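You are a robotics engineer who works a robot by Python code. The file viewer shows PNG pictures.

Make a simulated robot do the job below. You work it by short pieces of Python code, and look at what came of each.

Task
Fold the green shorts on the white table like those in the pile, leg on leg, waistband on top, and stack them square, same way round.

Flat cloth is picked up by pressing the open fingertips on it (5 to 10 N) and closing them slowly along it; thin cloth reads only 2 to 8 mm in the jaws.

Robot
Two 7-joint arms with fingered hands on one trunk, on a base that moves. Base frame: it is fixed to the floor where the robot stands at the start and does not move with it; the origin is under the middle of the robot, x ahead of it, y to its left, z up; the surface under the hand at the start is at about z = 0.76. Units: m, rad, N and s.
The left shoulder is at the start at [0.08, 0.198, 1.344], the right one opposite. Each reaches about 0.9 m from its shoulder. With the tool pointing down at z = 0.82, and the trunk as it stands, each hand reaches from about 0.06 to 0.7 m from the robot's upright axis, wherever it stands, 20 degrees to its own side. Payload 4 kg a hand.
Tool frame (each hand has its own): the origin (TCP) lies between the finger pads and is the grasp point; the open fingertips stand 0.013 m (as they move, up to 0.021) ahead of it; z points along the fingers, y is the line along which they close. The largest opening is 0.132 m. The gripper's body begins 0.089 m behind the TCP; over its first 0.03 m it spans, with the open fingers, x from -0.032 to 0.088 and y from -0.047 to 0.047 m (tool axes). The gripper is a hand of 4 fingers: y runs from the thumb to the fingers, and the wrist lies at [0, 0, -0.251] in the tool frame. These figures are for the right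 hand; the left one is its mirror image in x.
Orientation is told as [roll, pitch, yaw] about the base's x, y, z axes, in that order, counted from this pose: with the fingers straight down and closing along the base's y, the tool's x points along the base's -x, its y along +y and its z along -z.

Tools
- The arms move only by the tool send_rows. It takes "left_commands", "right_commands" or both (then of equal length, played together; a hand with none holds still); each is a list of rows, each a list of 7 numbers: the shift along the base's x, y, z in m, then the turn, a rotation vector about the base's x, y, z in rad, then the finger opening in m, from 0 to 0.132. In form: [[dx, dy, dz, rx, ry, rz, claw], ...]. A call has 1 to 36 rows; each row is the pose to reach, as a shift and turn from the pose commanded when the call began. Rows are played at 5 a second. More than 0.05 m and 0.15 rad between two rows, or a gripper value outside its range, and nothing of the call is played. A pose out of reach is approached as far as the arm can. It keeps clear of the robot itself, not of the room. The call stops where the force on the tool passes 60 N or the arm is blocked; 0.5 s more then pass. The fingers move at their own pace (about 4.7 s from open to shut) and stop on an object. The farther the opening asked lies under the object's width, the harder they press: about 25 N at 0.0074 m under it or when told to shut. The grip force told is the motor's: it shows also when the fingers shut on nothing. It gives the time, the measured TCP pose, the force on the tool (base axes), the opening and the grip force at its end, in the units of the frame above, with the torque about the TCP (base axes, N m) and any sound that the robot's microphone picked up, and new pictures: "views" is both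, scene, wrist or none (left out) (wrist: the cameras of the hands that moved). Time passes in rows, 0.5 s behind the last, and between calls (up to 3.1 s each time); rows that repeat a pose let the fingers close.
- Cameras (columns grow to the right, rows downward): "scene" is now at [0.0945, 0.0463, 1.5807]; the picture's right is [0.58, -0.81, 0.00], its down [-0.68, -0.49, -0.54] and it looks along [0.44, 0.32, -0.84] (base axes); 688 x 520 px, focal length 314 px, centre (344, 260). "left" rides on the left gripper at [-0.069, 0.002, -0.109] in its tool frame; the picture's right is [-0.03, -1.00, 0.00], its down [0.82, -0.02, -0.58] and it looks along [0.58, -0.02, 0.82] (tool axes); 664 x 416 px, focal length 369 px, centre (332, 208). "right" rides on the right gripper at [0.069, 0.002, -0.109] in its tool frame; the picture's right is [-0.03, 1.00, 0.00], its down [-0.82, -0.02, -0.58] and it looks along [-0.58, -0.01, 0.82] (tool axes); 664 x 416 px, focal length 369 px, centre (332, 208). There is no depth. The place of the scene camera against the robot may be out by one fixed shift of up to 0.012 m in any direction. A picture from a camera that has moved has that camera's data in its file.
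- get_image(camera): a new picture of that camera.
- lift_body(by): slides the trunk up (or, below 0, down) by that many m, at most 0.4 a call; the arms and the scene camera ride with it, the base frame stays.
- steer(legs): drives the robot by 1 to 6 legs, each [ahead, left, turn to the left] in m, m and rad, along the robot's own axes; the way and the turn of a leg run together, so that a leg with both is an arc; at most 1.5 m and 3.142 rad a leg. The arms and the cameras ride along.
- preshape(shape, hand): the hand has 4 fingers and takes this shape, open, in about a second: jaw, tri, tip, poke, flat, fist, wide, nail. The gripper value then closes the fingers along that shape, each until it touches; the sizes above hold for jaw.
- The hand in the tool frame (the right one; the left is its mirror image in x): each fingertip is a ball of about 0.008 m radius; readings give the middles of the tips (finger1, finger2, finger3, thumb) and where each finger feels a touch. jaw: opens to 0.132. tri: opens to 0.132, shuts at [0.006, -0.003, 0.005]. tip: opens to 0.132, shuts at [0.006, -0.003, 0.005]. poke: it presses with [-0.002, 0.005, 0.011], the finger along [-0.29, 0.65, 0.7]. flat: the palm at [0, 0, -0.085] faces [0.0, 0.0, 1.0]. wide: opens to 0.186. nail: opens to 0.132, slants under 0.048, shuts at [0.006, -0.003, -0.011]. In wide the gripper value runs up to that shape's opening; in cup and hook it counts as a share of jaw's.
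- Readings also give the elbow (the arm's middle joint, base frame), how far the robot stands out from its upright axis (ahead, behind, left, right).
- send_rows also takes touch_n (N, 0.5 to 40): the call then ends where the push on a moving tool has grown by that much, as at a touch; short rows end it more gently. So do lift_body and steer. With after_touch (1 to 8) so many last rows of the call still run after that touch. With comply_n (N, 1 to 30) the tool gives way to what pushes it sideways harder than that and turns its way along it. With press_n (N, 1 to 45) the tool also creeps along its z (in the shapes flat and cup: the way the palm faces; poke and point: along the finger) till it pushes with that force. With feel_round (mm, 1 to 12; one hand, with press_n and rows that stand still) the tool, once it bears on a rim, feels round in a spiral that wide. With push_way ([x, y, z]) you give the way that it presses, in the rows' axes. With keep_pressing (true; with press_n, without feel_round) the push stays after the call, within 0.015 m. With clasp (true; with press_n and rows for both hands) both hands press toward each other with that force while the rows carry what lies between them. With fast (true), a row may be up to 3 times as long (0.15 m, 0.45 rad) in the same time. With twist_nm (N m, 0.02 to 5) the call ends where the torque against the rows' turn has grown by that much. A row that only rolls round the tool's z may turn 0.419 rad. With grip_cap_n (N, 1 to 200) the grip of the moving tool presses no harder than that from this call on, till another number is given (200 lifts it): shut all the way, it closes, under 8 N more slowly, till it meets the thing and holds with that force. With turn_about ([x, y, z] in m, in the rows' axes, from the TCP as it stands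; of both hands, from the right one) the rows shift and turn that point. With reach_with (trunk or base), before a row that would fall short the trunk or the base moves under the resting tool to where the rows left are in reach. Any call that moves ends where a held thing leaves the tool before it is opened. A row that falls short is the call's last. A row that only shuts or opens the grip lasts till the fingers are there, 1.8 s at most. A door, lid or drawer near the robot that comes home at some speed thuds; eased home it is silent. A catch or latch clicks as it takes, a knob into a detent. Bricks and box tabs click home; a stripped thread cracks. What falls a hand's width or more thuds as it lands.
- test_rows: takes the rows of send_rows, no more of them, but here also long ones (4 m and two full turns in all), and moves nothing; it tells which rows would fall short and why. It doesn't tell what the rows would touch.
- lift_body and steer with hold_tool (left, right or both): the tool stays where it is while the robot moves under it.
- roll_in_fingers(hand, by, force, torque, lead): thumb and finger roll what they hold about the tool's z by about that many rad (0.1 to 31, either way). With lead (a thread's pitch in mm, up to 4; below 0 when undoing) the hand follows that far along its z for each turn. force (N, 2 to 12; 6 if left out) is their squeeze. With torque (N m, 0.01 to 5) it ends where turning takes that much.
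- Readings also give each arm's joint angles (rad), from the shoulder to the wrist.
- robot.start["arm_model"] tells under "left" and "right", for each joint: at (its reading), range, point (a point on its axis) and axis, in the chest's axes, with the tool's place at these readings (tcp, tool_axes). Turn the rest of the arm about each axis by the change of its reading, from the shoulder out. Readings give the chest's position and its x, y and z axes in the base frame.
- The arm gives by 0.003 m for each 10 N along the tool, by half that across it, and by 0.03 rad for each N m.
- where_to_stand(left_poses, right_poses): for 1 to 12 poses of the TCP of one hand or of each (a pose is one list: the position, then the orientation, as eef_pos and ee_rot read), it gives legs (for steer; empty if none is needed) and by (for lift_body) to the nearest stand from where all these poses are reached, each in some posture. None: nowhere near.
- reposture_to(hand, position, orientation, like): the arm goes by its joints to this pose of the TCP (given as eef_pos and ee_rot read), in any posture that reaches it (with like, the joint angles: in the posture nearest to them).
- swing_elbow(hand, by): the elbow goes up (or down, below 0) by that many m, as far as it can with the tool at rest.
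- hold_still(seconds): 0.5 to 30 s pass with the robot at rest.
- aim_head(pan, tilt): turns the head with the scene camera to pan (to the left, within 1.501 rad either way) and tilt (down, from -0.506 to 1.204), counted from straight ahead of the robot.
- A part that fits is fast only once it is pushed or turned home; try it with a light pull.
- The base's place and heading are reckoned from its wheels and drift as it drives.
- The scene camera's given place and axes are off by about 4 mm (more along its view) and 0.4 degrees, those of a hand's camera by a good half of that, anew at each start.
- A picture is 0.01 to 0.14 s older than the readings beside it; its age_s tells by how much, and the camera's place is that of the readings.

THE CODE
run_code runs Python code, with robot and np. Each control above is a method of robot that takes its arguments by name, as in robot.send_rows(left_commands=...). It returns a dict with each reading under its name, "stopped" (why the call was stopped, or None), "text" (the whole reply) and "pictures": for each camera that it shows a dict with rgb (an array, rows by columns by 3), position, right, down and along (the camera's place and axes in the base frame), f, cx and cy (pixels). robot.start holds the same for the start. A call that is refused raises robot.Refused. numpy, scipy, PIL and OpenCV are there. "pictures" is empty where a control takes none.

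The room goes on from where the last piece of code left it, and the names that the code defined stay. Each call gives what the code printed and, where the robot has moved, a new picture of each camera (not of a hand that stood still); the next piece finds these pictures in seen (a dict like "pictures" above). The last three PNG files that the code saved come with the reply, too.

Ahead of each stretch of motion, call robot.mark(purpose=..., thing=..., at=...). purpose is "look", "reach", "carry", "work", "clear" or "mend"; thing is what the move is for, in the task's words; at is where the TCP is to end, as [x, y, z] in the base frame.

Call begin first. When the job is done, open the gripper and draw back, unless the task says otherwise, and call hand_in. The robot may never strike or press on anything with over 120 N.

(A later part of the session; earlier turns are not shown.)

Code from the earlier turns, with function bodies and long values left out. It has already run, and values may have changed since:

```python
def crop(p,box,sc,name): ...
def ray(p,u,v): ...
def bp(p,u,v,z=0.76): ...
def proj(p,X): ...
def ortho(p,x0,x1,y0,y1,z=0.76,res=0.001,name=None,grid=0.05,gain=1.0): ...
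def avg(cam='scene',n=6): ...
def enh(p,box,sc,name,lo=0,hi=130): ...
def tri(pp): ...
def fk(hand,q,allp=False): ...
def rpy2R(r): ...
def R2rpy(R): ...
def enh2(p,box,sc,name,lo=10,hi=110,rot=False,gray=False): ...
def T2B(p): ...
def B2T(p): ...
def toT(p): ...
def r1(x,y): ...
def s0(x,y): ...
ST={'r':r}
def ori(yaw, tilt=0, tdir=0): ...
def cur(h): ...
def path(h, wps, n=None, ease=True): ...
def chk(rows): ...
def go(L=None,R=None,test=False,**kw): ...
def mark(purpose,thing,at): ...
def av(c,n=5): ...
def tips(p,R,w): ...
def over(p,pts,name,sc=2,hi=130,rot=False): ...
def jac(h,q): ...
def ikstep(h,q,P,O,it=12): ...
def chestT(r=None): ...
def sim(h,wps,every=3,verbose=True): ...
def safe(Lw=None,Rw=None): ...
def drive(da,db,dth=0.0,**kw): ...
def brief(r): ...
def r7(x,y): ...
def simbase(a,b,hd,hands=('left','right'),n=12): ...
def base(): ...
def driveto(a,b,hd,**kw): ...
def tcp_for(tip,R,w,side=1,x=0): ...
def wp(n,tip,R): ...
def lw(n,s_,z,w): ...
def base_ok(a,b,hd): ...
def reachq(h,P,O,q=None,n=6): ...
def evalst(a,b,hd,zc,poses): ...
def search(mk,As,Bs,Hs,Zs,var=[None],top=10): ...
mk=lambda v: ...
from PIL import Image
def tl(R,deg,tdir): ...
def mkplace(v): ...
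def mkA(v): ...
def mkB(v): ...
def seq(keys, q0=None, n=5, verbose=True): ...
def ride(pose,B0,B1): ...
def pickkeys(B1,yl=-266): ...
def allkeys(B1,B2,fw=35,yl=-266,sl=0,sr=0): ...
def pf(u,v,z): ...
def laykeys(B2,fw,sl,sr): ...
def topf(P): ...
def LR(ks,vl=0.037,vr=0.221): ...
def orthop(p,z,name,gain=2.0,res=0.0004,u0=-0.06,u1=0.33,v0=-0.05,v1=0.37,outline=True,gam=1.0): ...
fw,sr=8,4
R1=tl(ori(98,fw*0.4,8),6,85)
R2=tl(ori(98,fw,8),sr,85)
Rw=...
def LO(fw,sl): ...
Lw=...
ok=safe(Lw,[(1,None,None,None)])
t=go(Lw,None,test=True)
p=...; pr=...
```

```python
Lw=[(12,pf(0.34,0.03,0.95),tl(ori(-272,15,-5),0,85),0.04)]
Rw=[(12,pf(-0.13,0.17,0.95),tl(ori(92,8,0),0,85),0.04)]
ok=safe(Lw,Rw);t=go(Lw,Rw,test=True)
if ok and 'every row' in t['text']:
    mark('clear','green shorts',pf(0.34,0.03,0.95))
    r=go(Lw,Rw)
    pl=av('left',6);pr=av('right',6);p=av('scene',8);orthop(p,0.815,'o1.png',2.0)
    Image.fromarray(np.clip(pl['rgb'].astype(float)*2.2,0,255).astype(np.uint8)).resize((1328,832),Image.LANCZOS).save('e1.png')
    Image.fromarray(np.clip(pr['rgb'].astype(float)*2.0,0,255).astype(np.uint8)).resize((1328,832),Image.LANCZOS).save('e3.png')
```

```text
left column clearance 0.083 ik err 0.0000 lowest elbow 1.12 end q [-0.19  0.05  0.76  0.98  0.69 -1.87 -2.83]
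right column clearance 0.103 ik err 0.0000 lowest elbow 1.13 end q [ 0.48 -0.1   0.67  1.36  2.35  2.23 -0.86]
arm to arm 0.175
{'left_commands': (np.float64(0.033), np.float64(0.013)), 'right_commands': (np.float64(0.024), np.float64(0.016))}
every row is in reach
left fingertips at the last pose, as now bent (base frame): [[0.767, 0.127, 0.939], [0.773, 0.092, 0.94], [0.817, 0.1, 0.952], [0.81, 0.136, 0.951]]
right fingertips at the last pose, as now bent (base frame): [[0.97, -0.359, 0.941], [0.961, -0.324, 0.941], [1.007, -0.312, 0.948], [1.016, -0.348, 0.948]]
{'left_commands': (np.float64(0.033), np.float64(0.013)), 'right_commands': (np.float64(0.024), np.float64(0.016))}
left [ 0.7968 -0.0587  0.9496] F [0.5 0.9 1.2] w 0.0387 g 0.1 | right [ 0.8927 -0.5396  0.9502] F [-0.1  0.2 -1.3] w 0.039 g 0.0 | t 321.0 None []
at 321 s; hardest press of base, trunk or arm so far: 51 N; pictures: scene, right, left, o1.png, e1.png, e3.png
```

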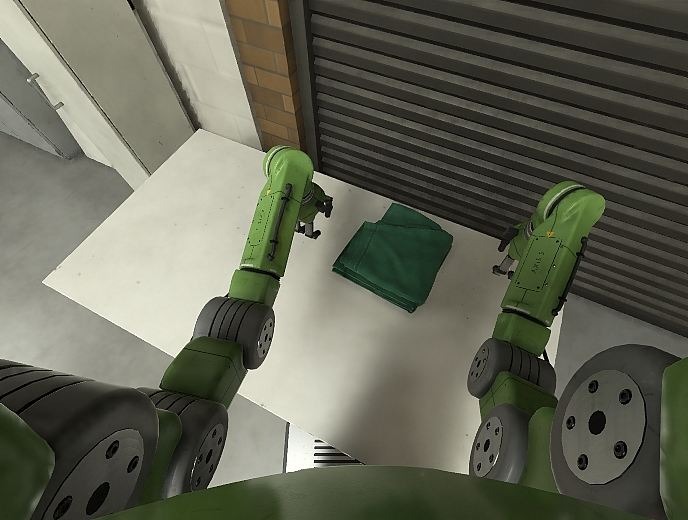

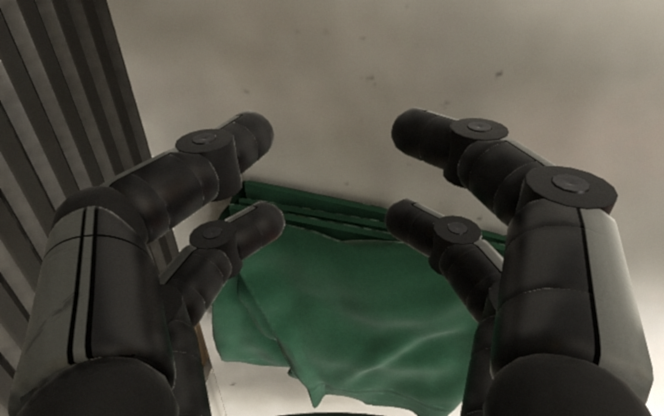

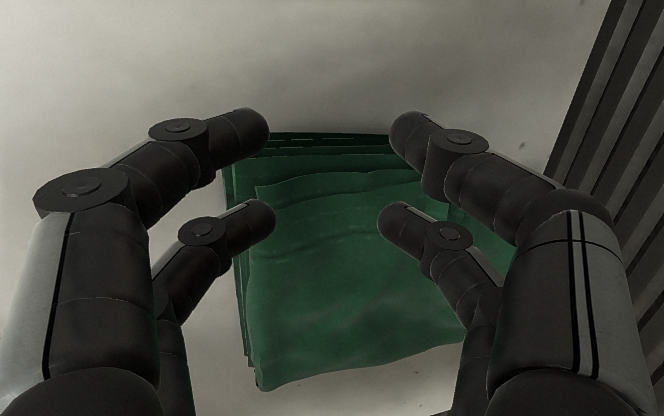

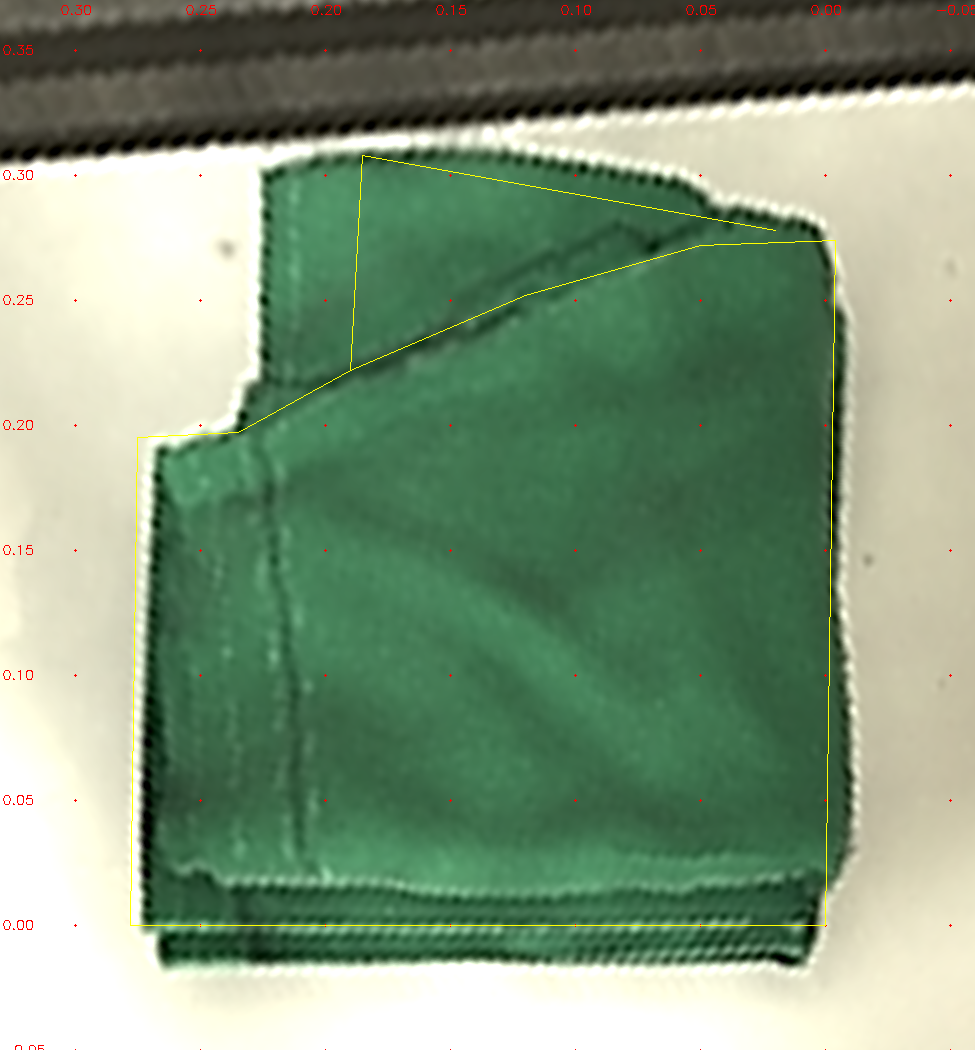

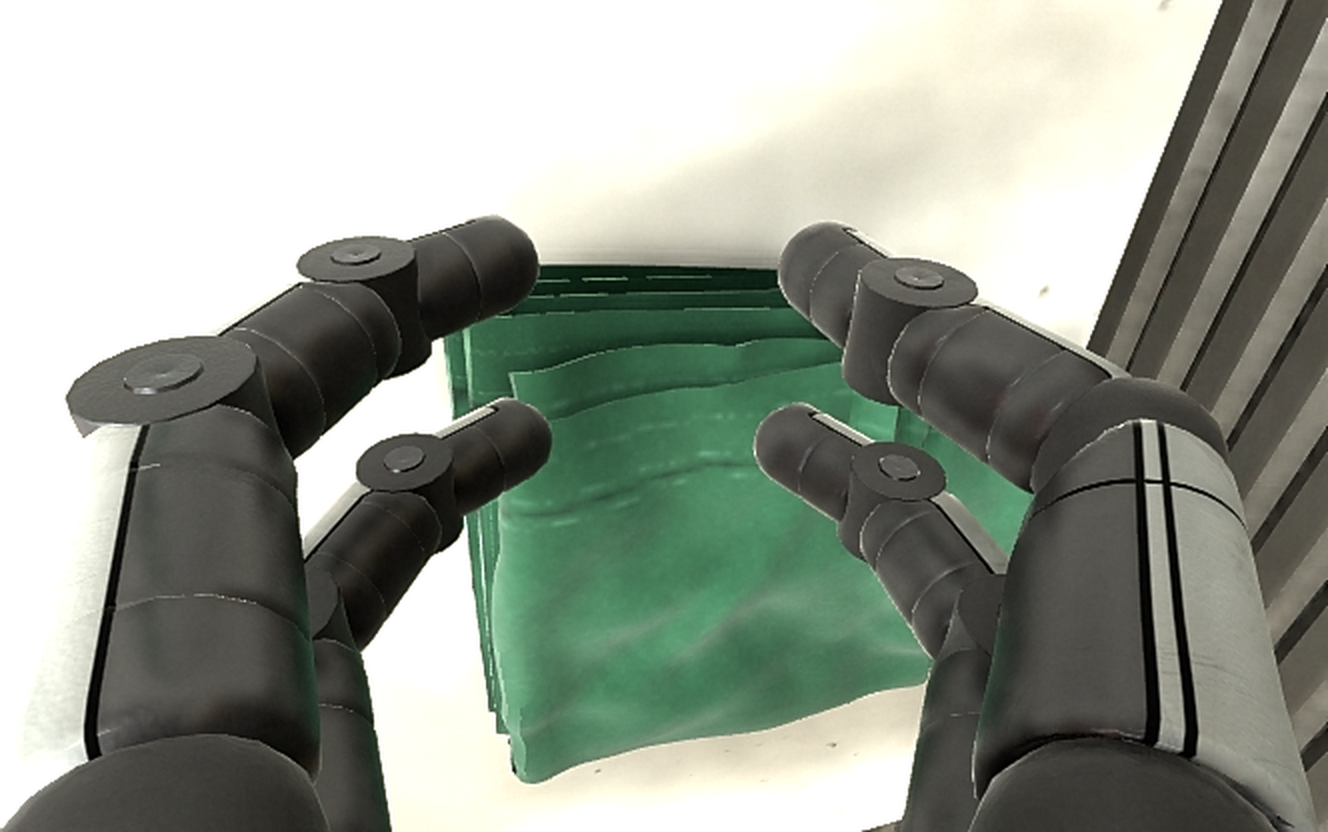

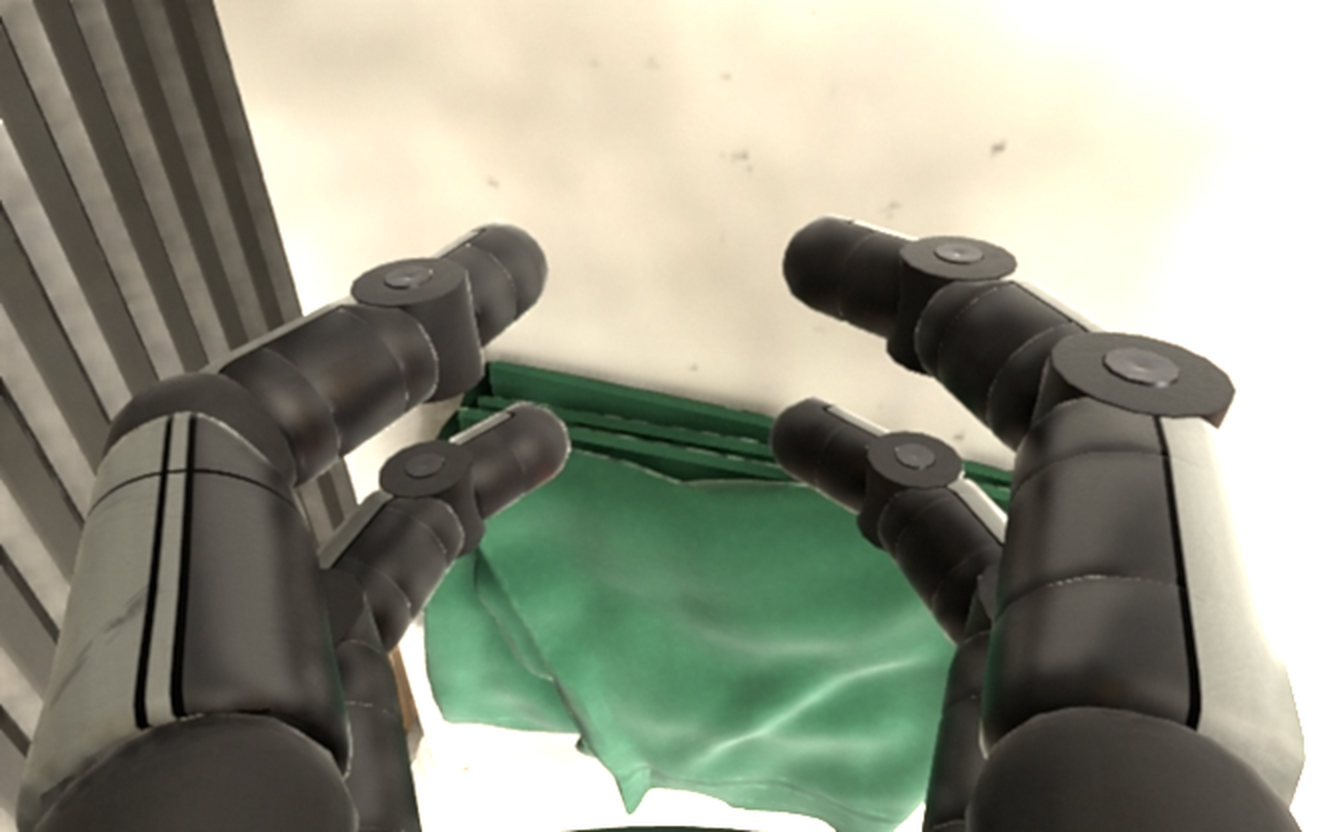

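```python
p=av('scene',12)
Image.fromarray(np.clip(p['rgb'][190:325,320:465].astype(float)*2.0,0,255).astype(np.uint8)).resize((1160,1080),Image.LANCZOS).save('e2.png')
orthop(pl,0.805,'o1.png',2.8,u1=0.32,v1=0.3,res=0.00035)
orthop(pr,0.815,'o2.png',2.0,u1=0.36,v0=-0.03,v1=0.35,res=0.0004)
for n,(c,u,v) in {'waist near low':(pl,255,186),'waist near up':(pl,271,209),'fold near':(pl,265,390),'waist far up':(pr,317,406),'waist far low':(pr,288,372),'hem far':(pr,220,360)}.items():
    print(n,[(topf(bp(c,u,v,z)).round(3).tolist(),np.round((proj(p,bp(c,u,v,z))-[320,190]+.5)*8).tolist()) for z in (0.80,0.815,0.83,0.845)])
```

```text
waist near low [([0.251, 0.015, 0.8], [173.0, 620.0]), ([0.26, 0.014, 0.815], [150.0, 593.0]), ([0.269, 0.013, 0.83], [126.0, 565.0]), ([0.279, 0.011, 0.845], [102.0, 536.0])]
waist near up [([0.227, 0.027, 0.8], [244.0, 624.0]), ([0.238, 0.025, 0.815], [217.0, 596.0]), ([0.248, 0.023, 0.83], [190.0, 568.0]), ([0.259, 0.022, 0.845], [162.0, 539.0])]
fold near [([-0.052, 0.016, 0.8], [920.0, 1012.0]), ([-0.025, 0.015, 0.815], [856.0, 962.0]), ([0.002, 0.014, 0.83], [792.0, 912.0]), ([0.029, 0.013, 0.845], [726.0, 861.0])]
waist far up [([0.332, 0.162, 0.8], [188.0, 253.0]), ([0.301, 0.162, 0.815], [254.0, 264.0]), ([0.27, 0.162, 0.83], [323.0, 275.0]), ([0.239, 0.162, 0.845], [394.0, 287.0])]
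waist far low [([0.26, 0.207, 0.8], [395.0, 250.0]), ([0.233, 0.204, 0.815], [453.0, 261.0]), ([0.206, 0.201, 0.83], [514.0, 272.0]), ([0.18, 0.199, 0.845], [577.0, 284.0])]
hem far [([0.264, 0.298, 0.8], [491.0, 93.0]), ([0.237, 0.29, 0.815], [543.0, 110.0]), ([0.21, 0.282, 0.83], [598.0, 127.0]), ([0.183, 0.274, 0.845], [655.0, 145.0])]
at 321 s; hardest press of base, trunk or arm so far: 51 N; pictures: e2.png, o1.png, o2.png
```

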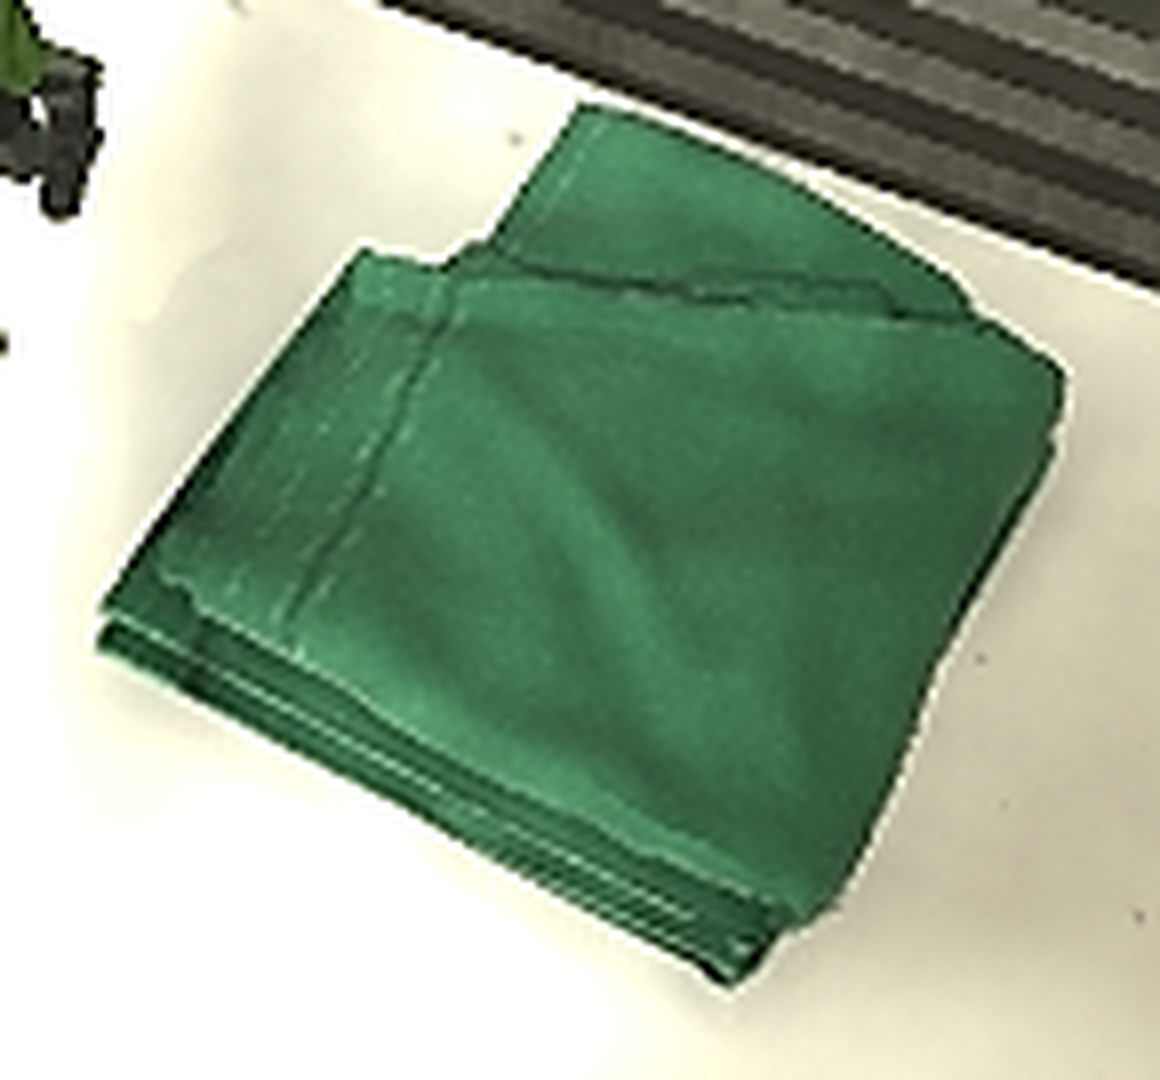

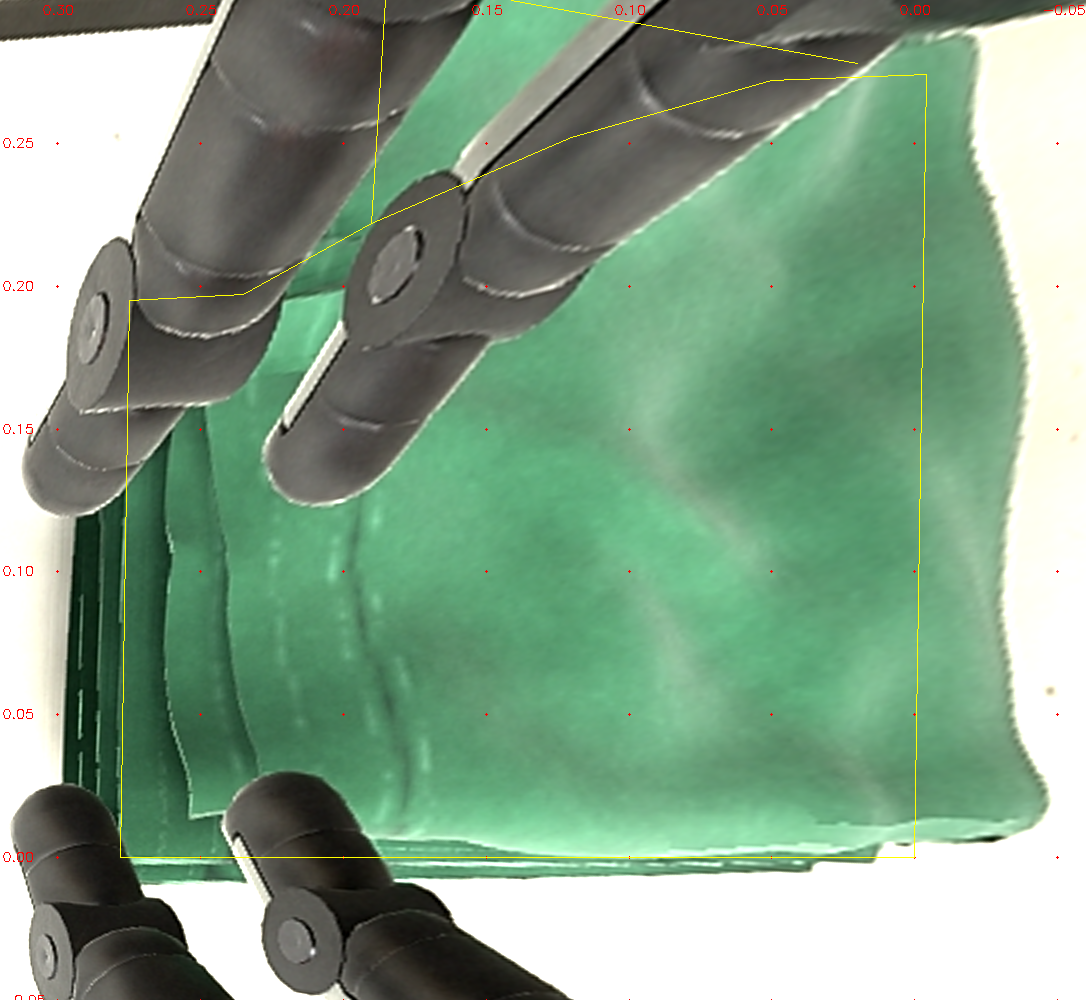

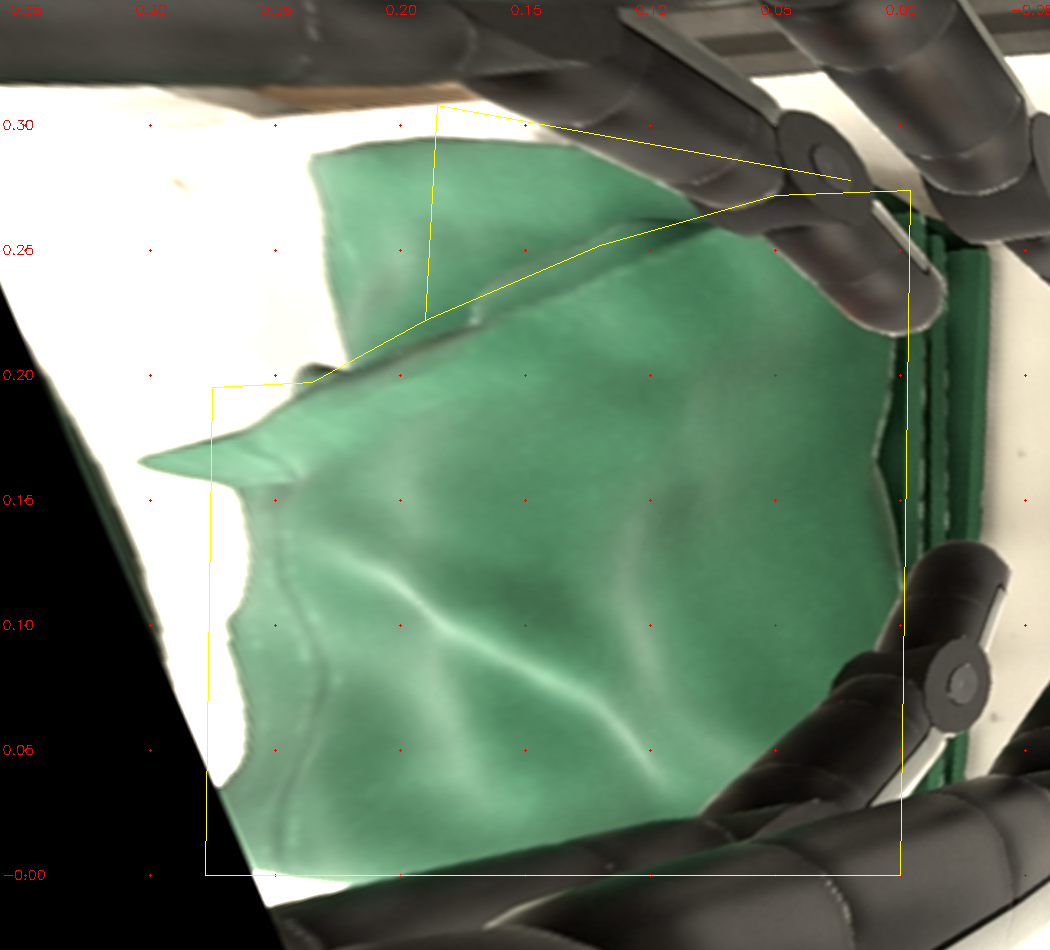

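```python
RS=ori(-270,30,-3)
Lw=[(10,pf(0.232,0.135,0.862),RS,0.014)]
Lfull=Lw+[(16,pf(0.234,0.19,0.833),RS,0.014)]
ok=safe(Lfull,[(1,None,None,None)]);t=go(Lfull,None,test=True)
if ok and 'every row' in t['text']:
    mark('reach','green shorts, waistband corner',pf(0.232,0.135,0.862))
    r=go(Lw,None)
    pl2=av('left',6)
    Image.fromarray(np.clip(pl2['rgb'].astype(float)*2.4,0,255).astype(np.uint8)).resize((1328,832),Image.LANCZOS).save('e1.png')
    orthop(pl2,0.818,'o1.png',2.8,u0=0.1,u1=0.32,v0=0.03,v1=0.33,res=0.0003)
```

```text
left column clearance 0.128 ik err 0.0050 lowest elbow 1.14 end q [-0.45  0.82 -0.07  0.42  0.23 -0.75 -2.97]
right column clearance 0.103 ik err 0.0000 lowest elbow 1.13 end q [ 0.48 -0.11  0.67  1.36  2.35  2.23 -0.86]
arm to arm 0.356
{'left_commands': (np.float64(0.022), np.float64(0.036))}
every row is in reach
left fingertips at the last pose, as now bent (base frame): [[0.938, 0.04, 0.815], [0.945, 0.005, 0.816], [0.993, 0.016, 0.843], [0.985, 0.052, 0.842]]
at 321 s; hardest press of base, trunk or arm so far: 51 N; pictures: scene
```

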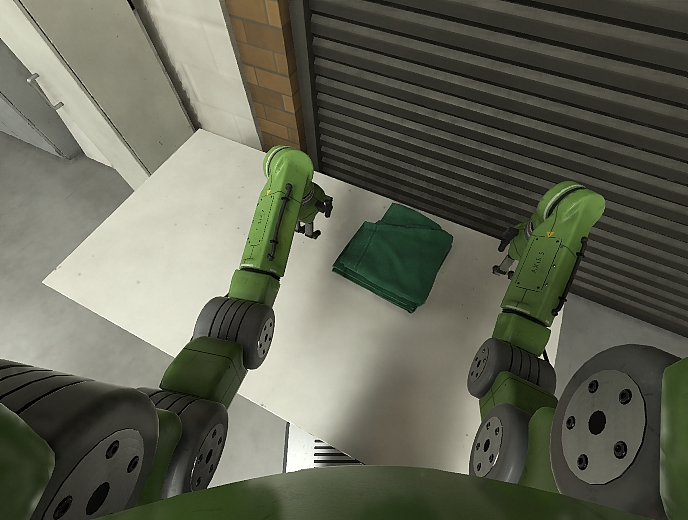

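```python
RS=ori(-262,33,8)
Lw=[(10,pf(0.230,0.135,0.864),RS,0.014)]
Lfull=Lw+[(16,pf(0.236,0.19,0.833),RS,0.014)]
ok=safe(Lfull,[(1,None,None,None)]);t=go(Lfull,None,test=True)
if ok and 'every row' in t['text']:
    mark('reach','green shorts, waistband corner',pf(0.230,0.135,0.864))
    r=go(Lw,None)
    pl2=av('left',6)
    Image.fromarray(np.clip(pl2['rgb'].astype(float)*2.4,0,255).astype(np.uint8)).resize((1328,832),Image.LANCZOS).save('e1.png')
    orthop(pl2,0.818,'o1.png',2.8,u0=0.1,u1=0.32,v0=0.03,v1=0.33,res=0.0003)
```

```text
left column clearance 0.126 ik err 0.0000 lowest elbow 1.14 end q [-0.49  0.83 -0.05  0.35 -0.02 -0.65 -2.65]
right column clearance 0.103 ik err 0.0000 lowest elbow 1.13 end q [ 0.48 -0.11  0.67  1.36  2.35  2.23 -0.86]
arm to arm 0.344
{'left_commands': (np.float64(0.022), np.float64(0.049))}
every row is in reach
left fingertips at the last pose, as now bent (base frame): [[0.937, 0.039, 0.814], [0.949, 0.005, 0.814], [0.994, 0.022, 0.844], [0.981, 0.057, 0.844]]
{'left_commands': (np.float64(0.023), np.float64(0.049))}
left [ 0.8913 -0.1773  0.8643] F [1.3 1.7 1.2] w 0.0127 g 0.0 | right [ 0.893  -0.5396  0.9501] F [-0.   0.3 -1.3] w 0.039 g 0.1 | t 324.2 None []
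at 324 s; hardest press of base, trunk or arm so far: 51 N; pictures: scene, left, e1.png, o1.png
```

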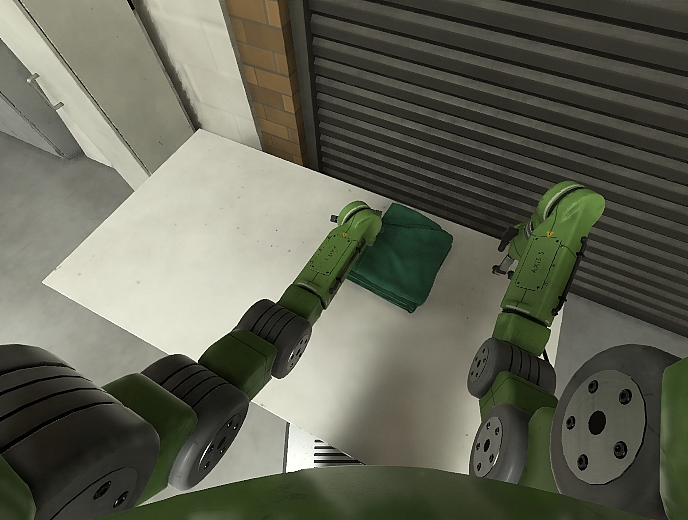

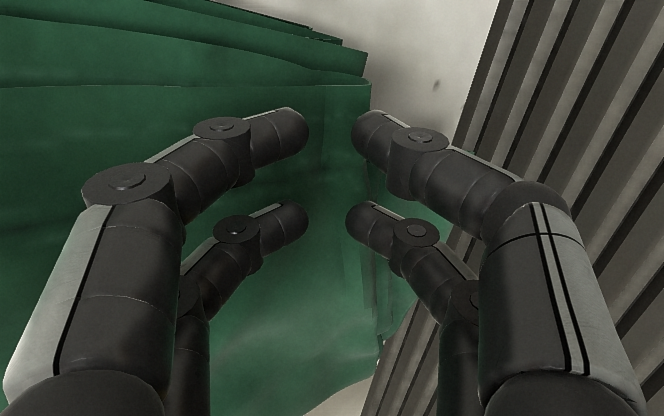

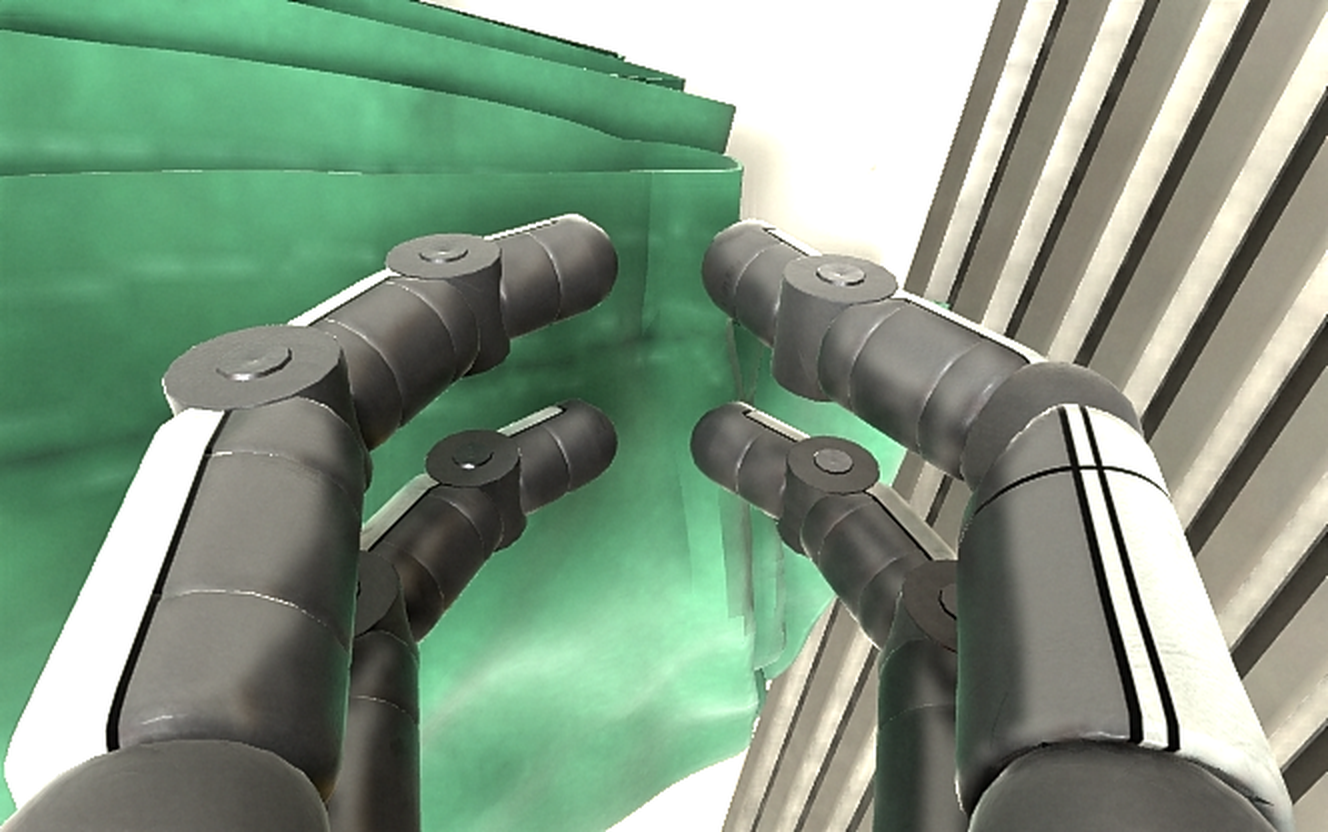

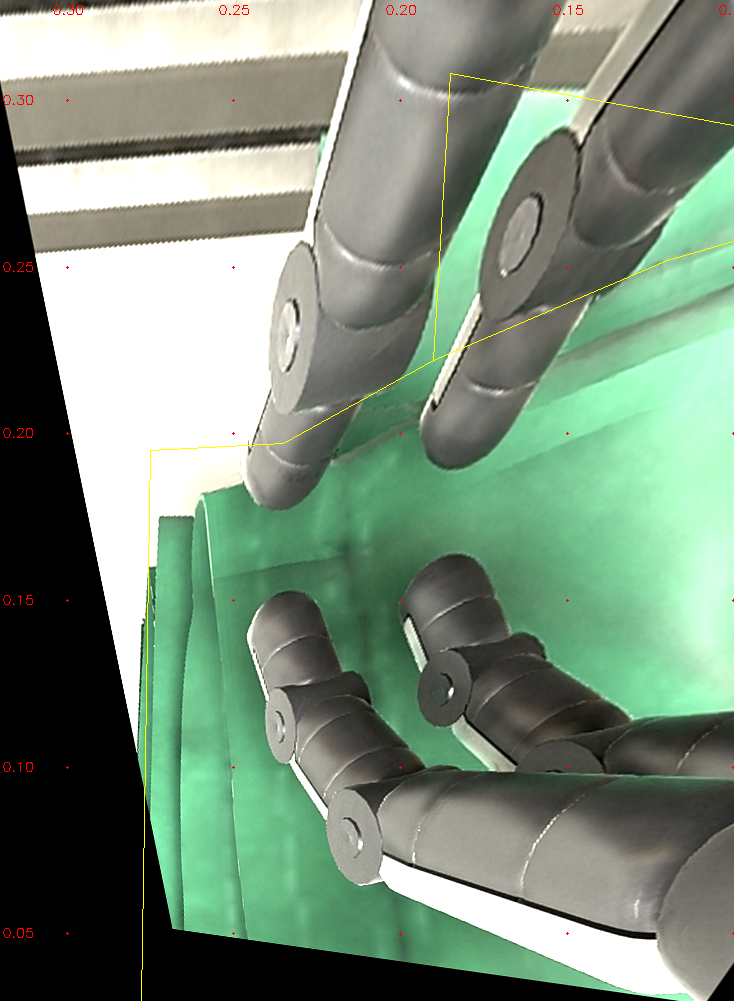

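```python
mark('work','green shorts, waistband corner',pf(0.238,0.181,0.833))
r=go([(3,pf(0.233,0.152,0.847),RS,0.014),(7,pf(0.238,0.178,0.838),RS,0.014),(9,pf(0.238,0.180,0.833),RS,0.014),(12,None,None,None)],None)
print(r['left_mean force'],r['left_fingertips'],[l for l in r['text'].split('\n') if 'touch' in l])
pl2=av('left',4)
Image.fromarray(np.clip(pl2['rgb'].astype(float)*2.4,0,255).astype(np.uint8)).resize((1328,832),Image.LANCZOS).save('e1.png')
```

```text
{'left_commands': (np.float64(0.01), np.float64(0.002))}
left [ 0.9365 -0.1754  0.8345] F [-1.9 -0.4  5.1] w 0.013 g 0.0 | right [ 0.8925 -0.5396  0.9504] F [-0.   0.3 -1.4] w 0.039 g 0.0 | t 326.9 None []
[-1.71, -0.79, 4.6] [[-0.0187, 0.015, 0.0049], [0.0171, 0.0141, 0.0048], [0.0182, -0.0145, 0.0055], [-0.0177, -0.015, 0.0059]] []
at 327 s; hardest press of base, trunk or arm so far: 51 N; pictures: scene, left, e1.png
```

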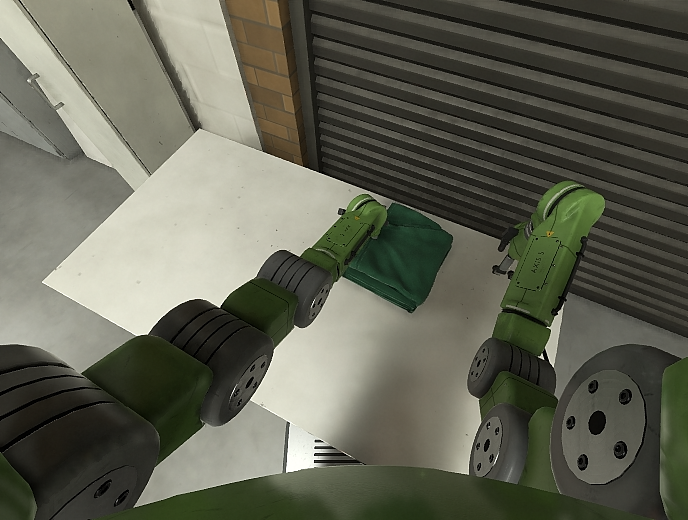

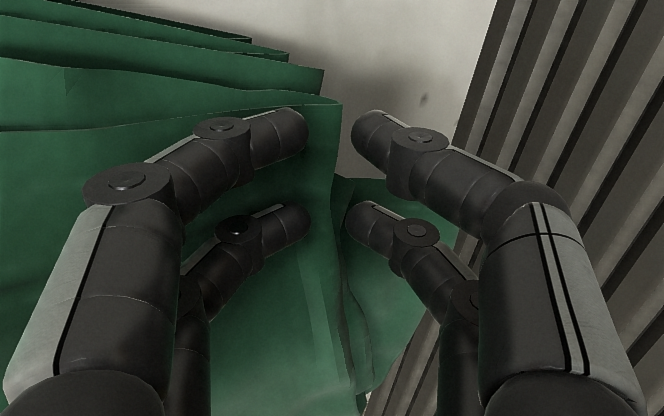

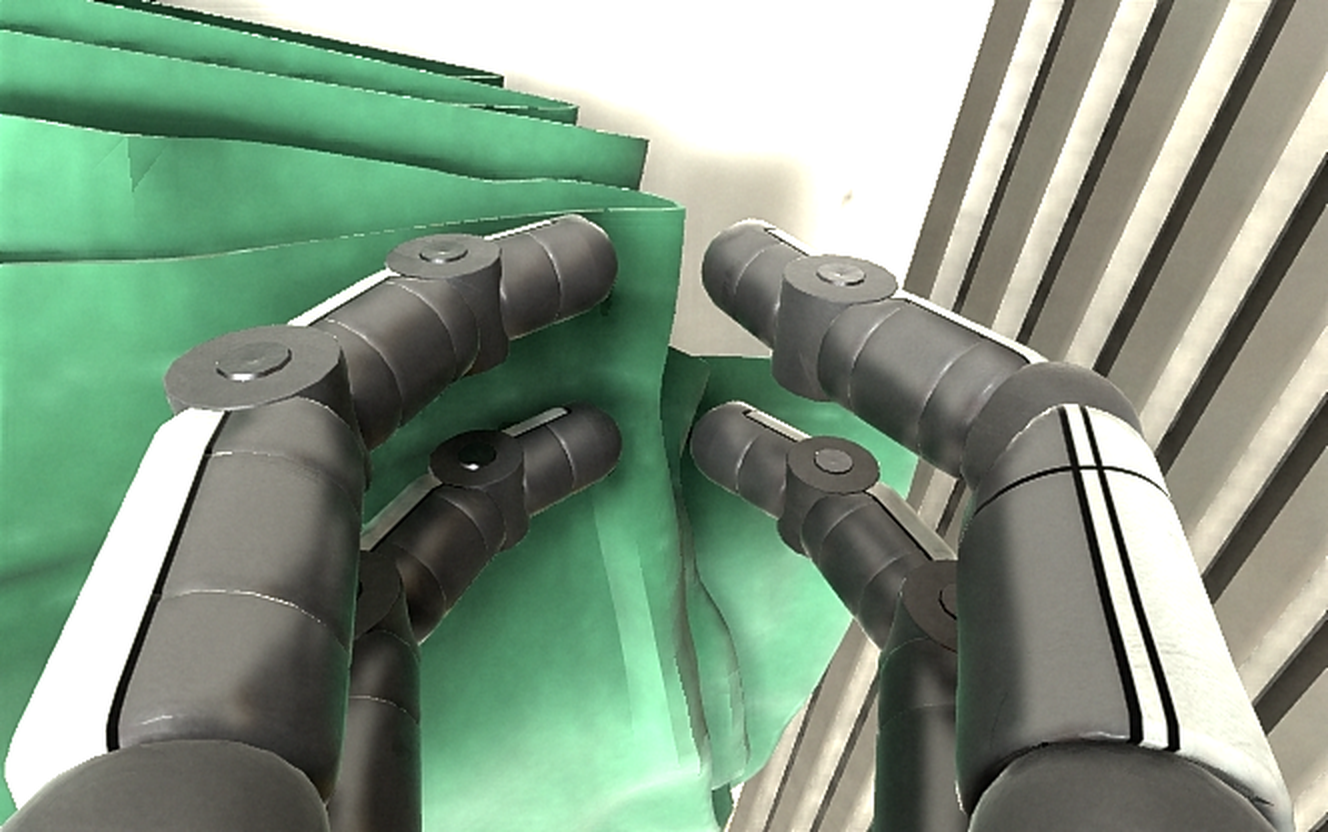

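```python
Lw=[(4,pf(0.24,0.176,0.875),RS,0.016),(14,pf(0.39,0.03,0.96),ori(-266,15,0),0.07)]
Rw=[(14,None,None,0.07)]
ok=safe(Lw,Rw);t=go(Lw,Rw,test=True)
if ok and 'every row' in t['text']:
    mark('clear','green shorts',pf(0.39,0.03,0.96))
    r=go(Lw,Rw)
    pl=av('left',6);pr=av('right',6);p=av('scene',12);orthop(p,0.82,'o1.png',2.0)
    Image.fromarray(np.clip(pl['rgb'].astype(float)*2.2,0,255).astype(np.uint8)).resize((1328,832),Image.LANCZOS).save('e1.png')
    Image.fromarray(np.clip(pr['rgb'].astype(float)*2.0,0,255).astype(np.uint8)).resize((1328,832),Image.LANCZOS).save('e3.png')
```

```text
left column clearance 0.138 ik err 0.0000 lowest elbow 1.16 end q [-0.1   0.12  0.78  0.88  0.68 -1.86 -2.82]
right column clearance 0.103 ik err 0.0000 lowest elbow 1.13 end q [ 0.47 -0.11  0.67  1.36  2.35  2.23 -0.86]
arm to arm 0.347
{'left_commands': (np.float64(0.029), np.float64(0.043)), 'right_commands': (np.float64(0.0), np.float64(0.0))}
every row is in reach
left fingertips at the last pose, as now bent (base frame): [[0.767, 0.176, 0.95], [0.778, 0.141, 0.951], [0.805, 0.15, 0.957], [0.795, 0.184, 0.957]]
right fingertips at the last pose, as now bent (base frame): [[0.966, -0.36, 0.941], [0.957, -0.325, 0.94], [1.011, -0.311, 0.949], [1.019, -0.347, 0.949]]
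{'left_commands': (np.float64(0.029), np.float64(0.043)), 'right_commands': (np.float64(0.0), np.float64(0.0))}
left [ 0.8017 -0.0092  0.9589] F [3.3 1.2 1.2] w 0.0705 g 0.1 | right [ 0.8924 -0.5396  0.9499] F [ 0.5  0.4 -0.6] w 0.0686 g 0.1 | t 330.5 None []
at 331 s; hardest press of base, trunk or arm so far: 51 N; pictures: scene, right, left, o1.png, e1.png, e3.png
```

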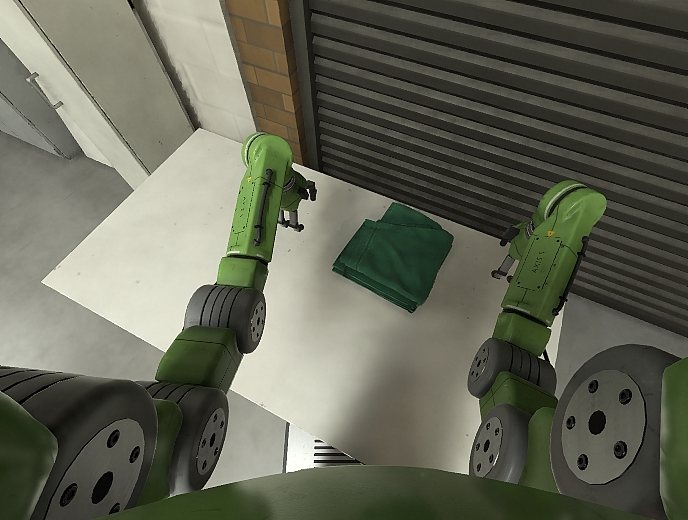

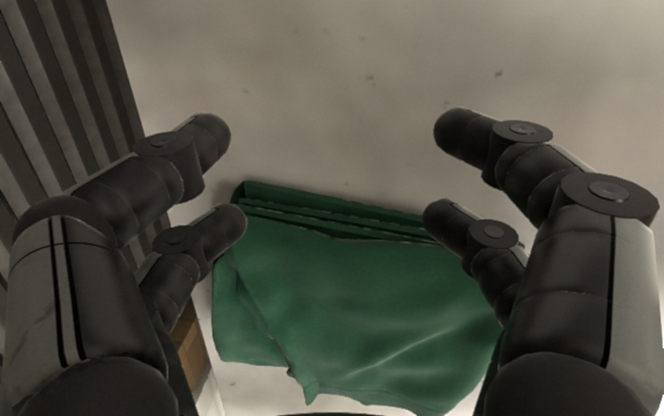

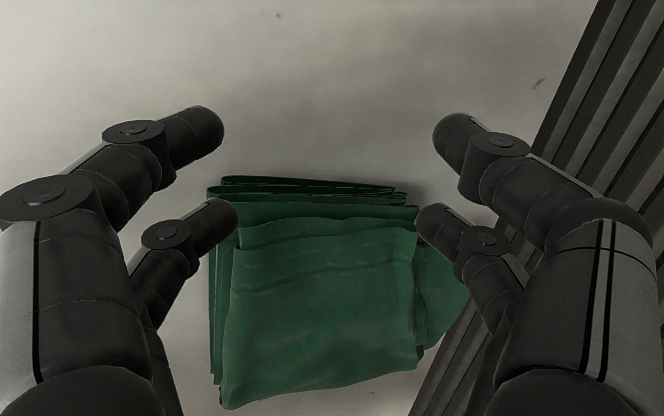

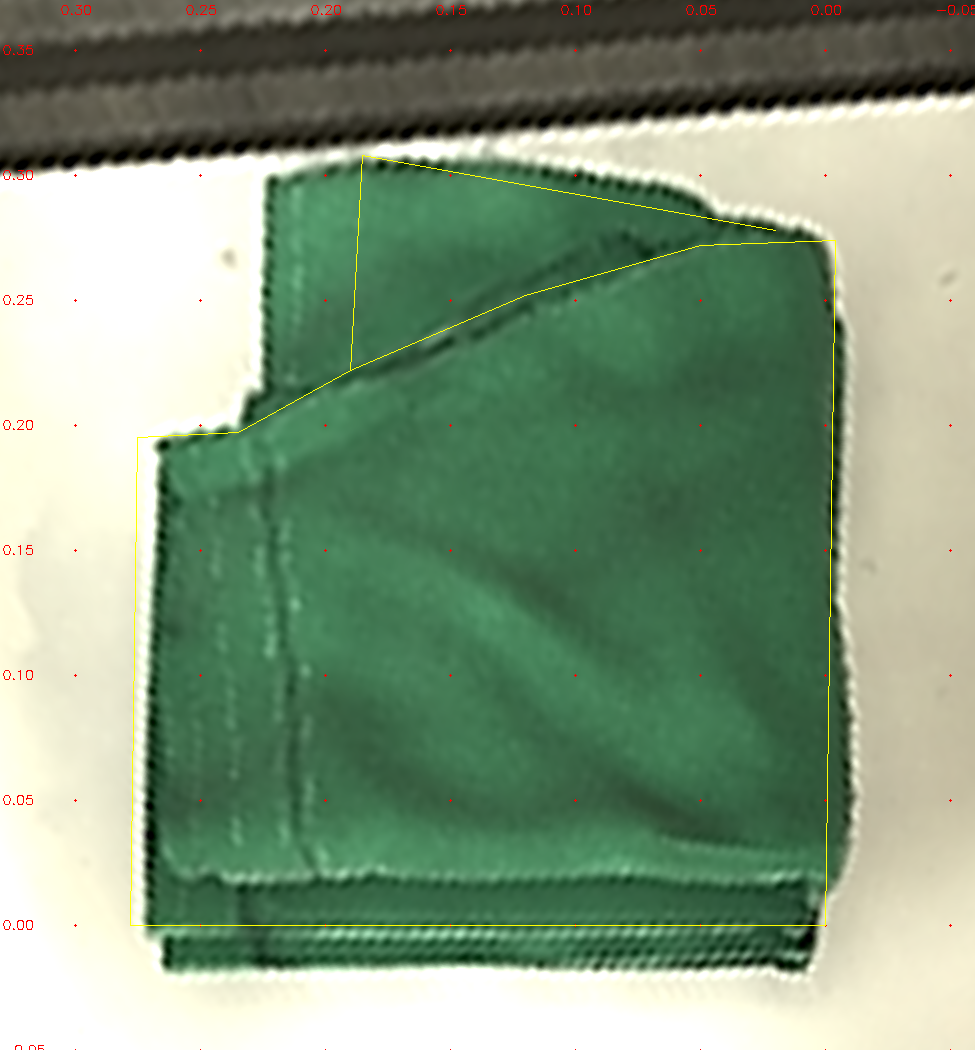

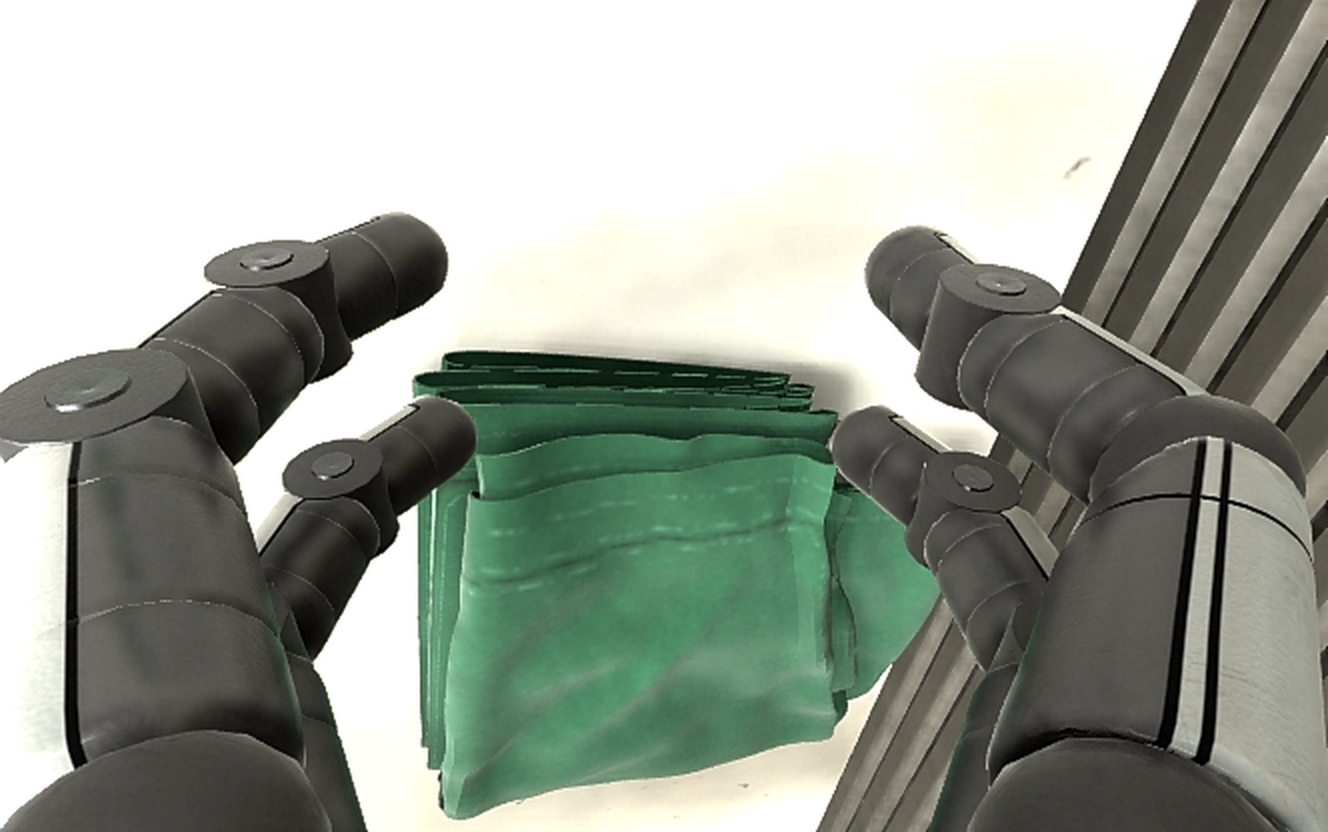

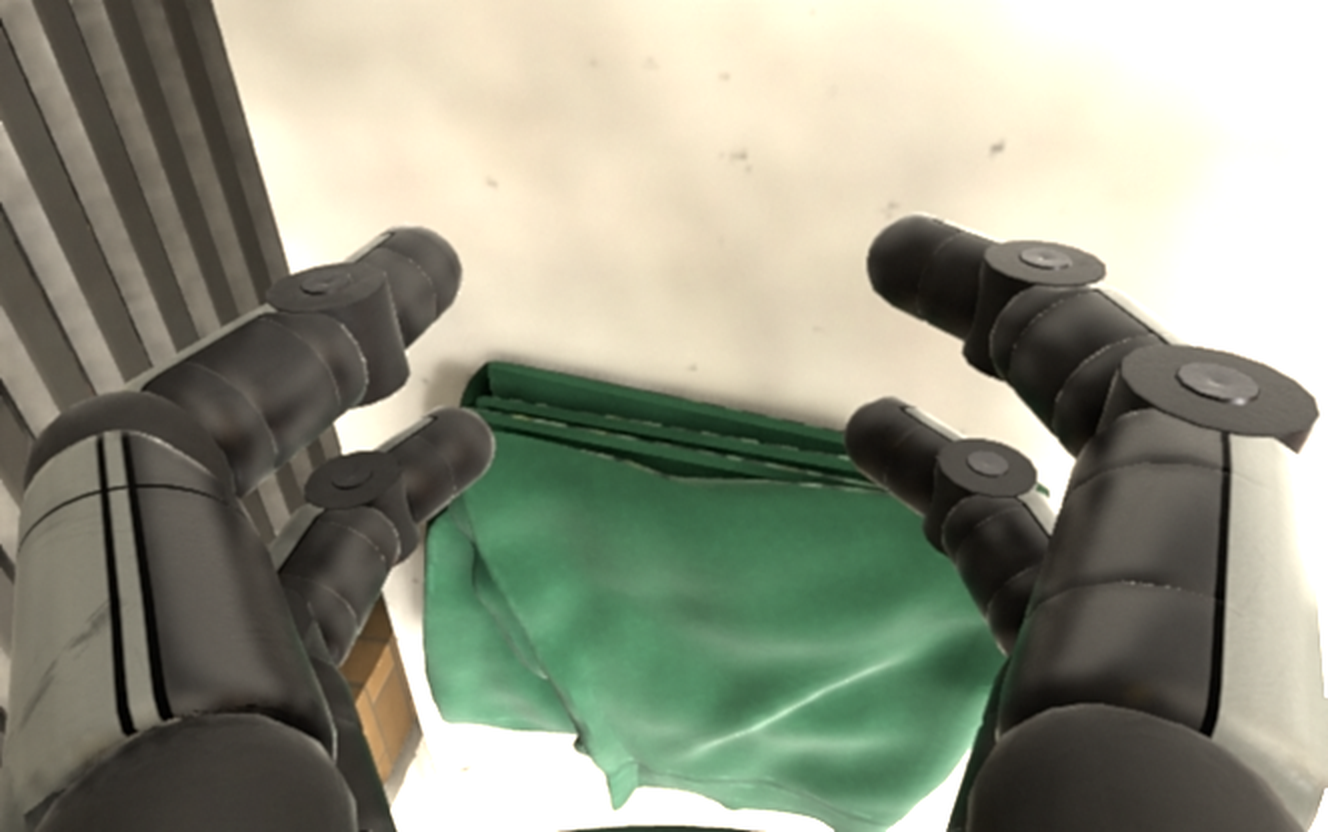

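Request:
hand_in()

```text
Handed in.
```

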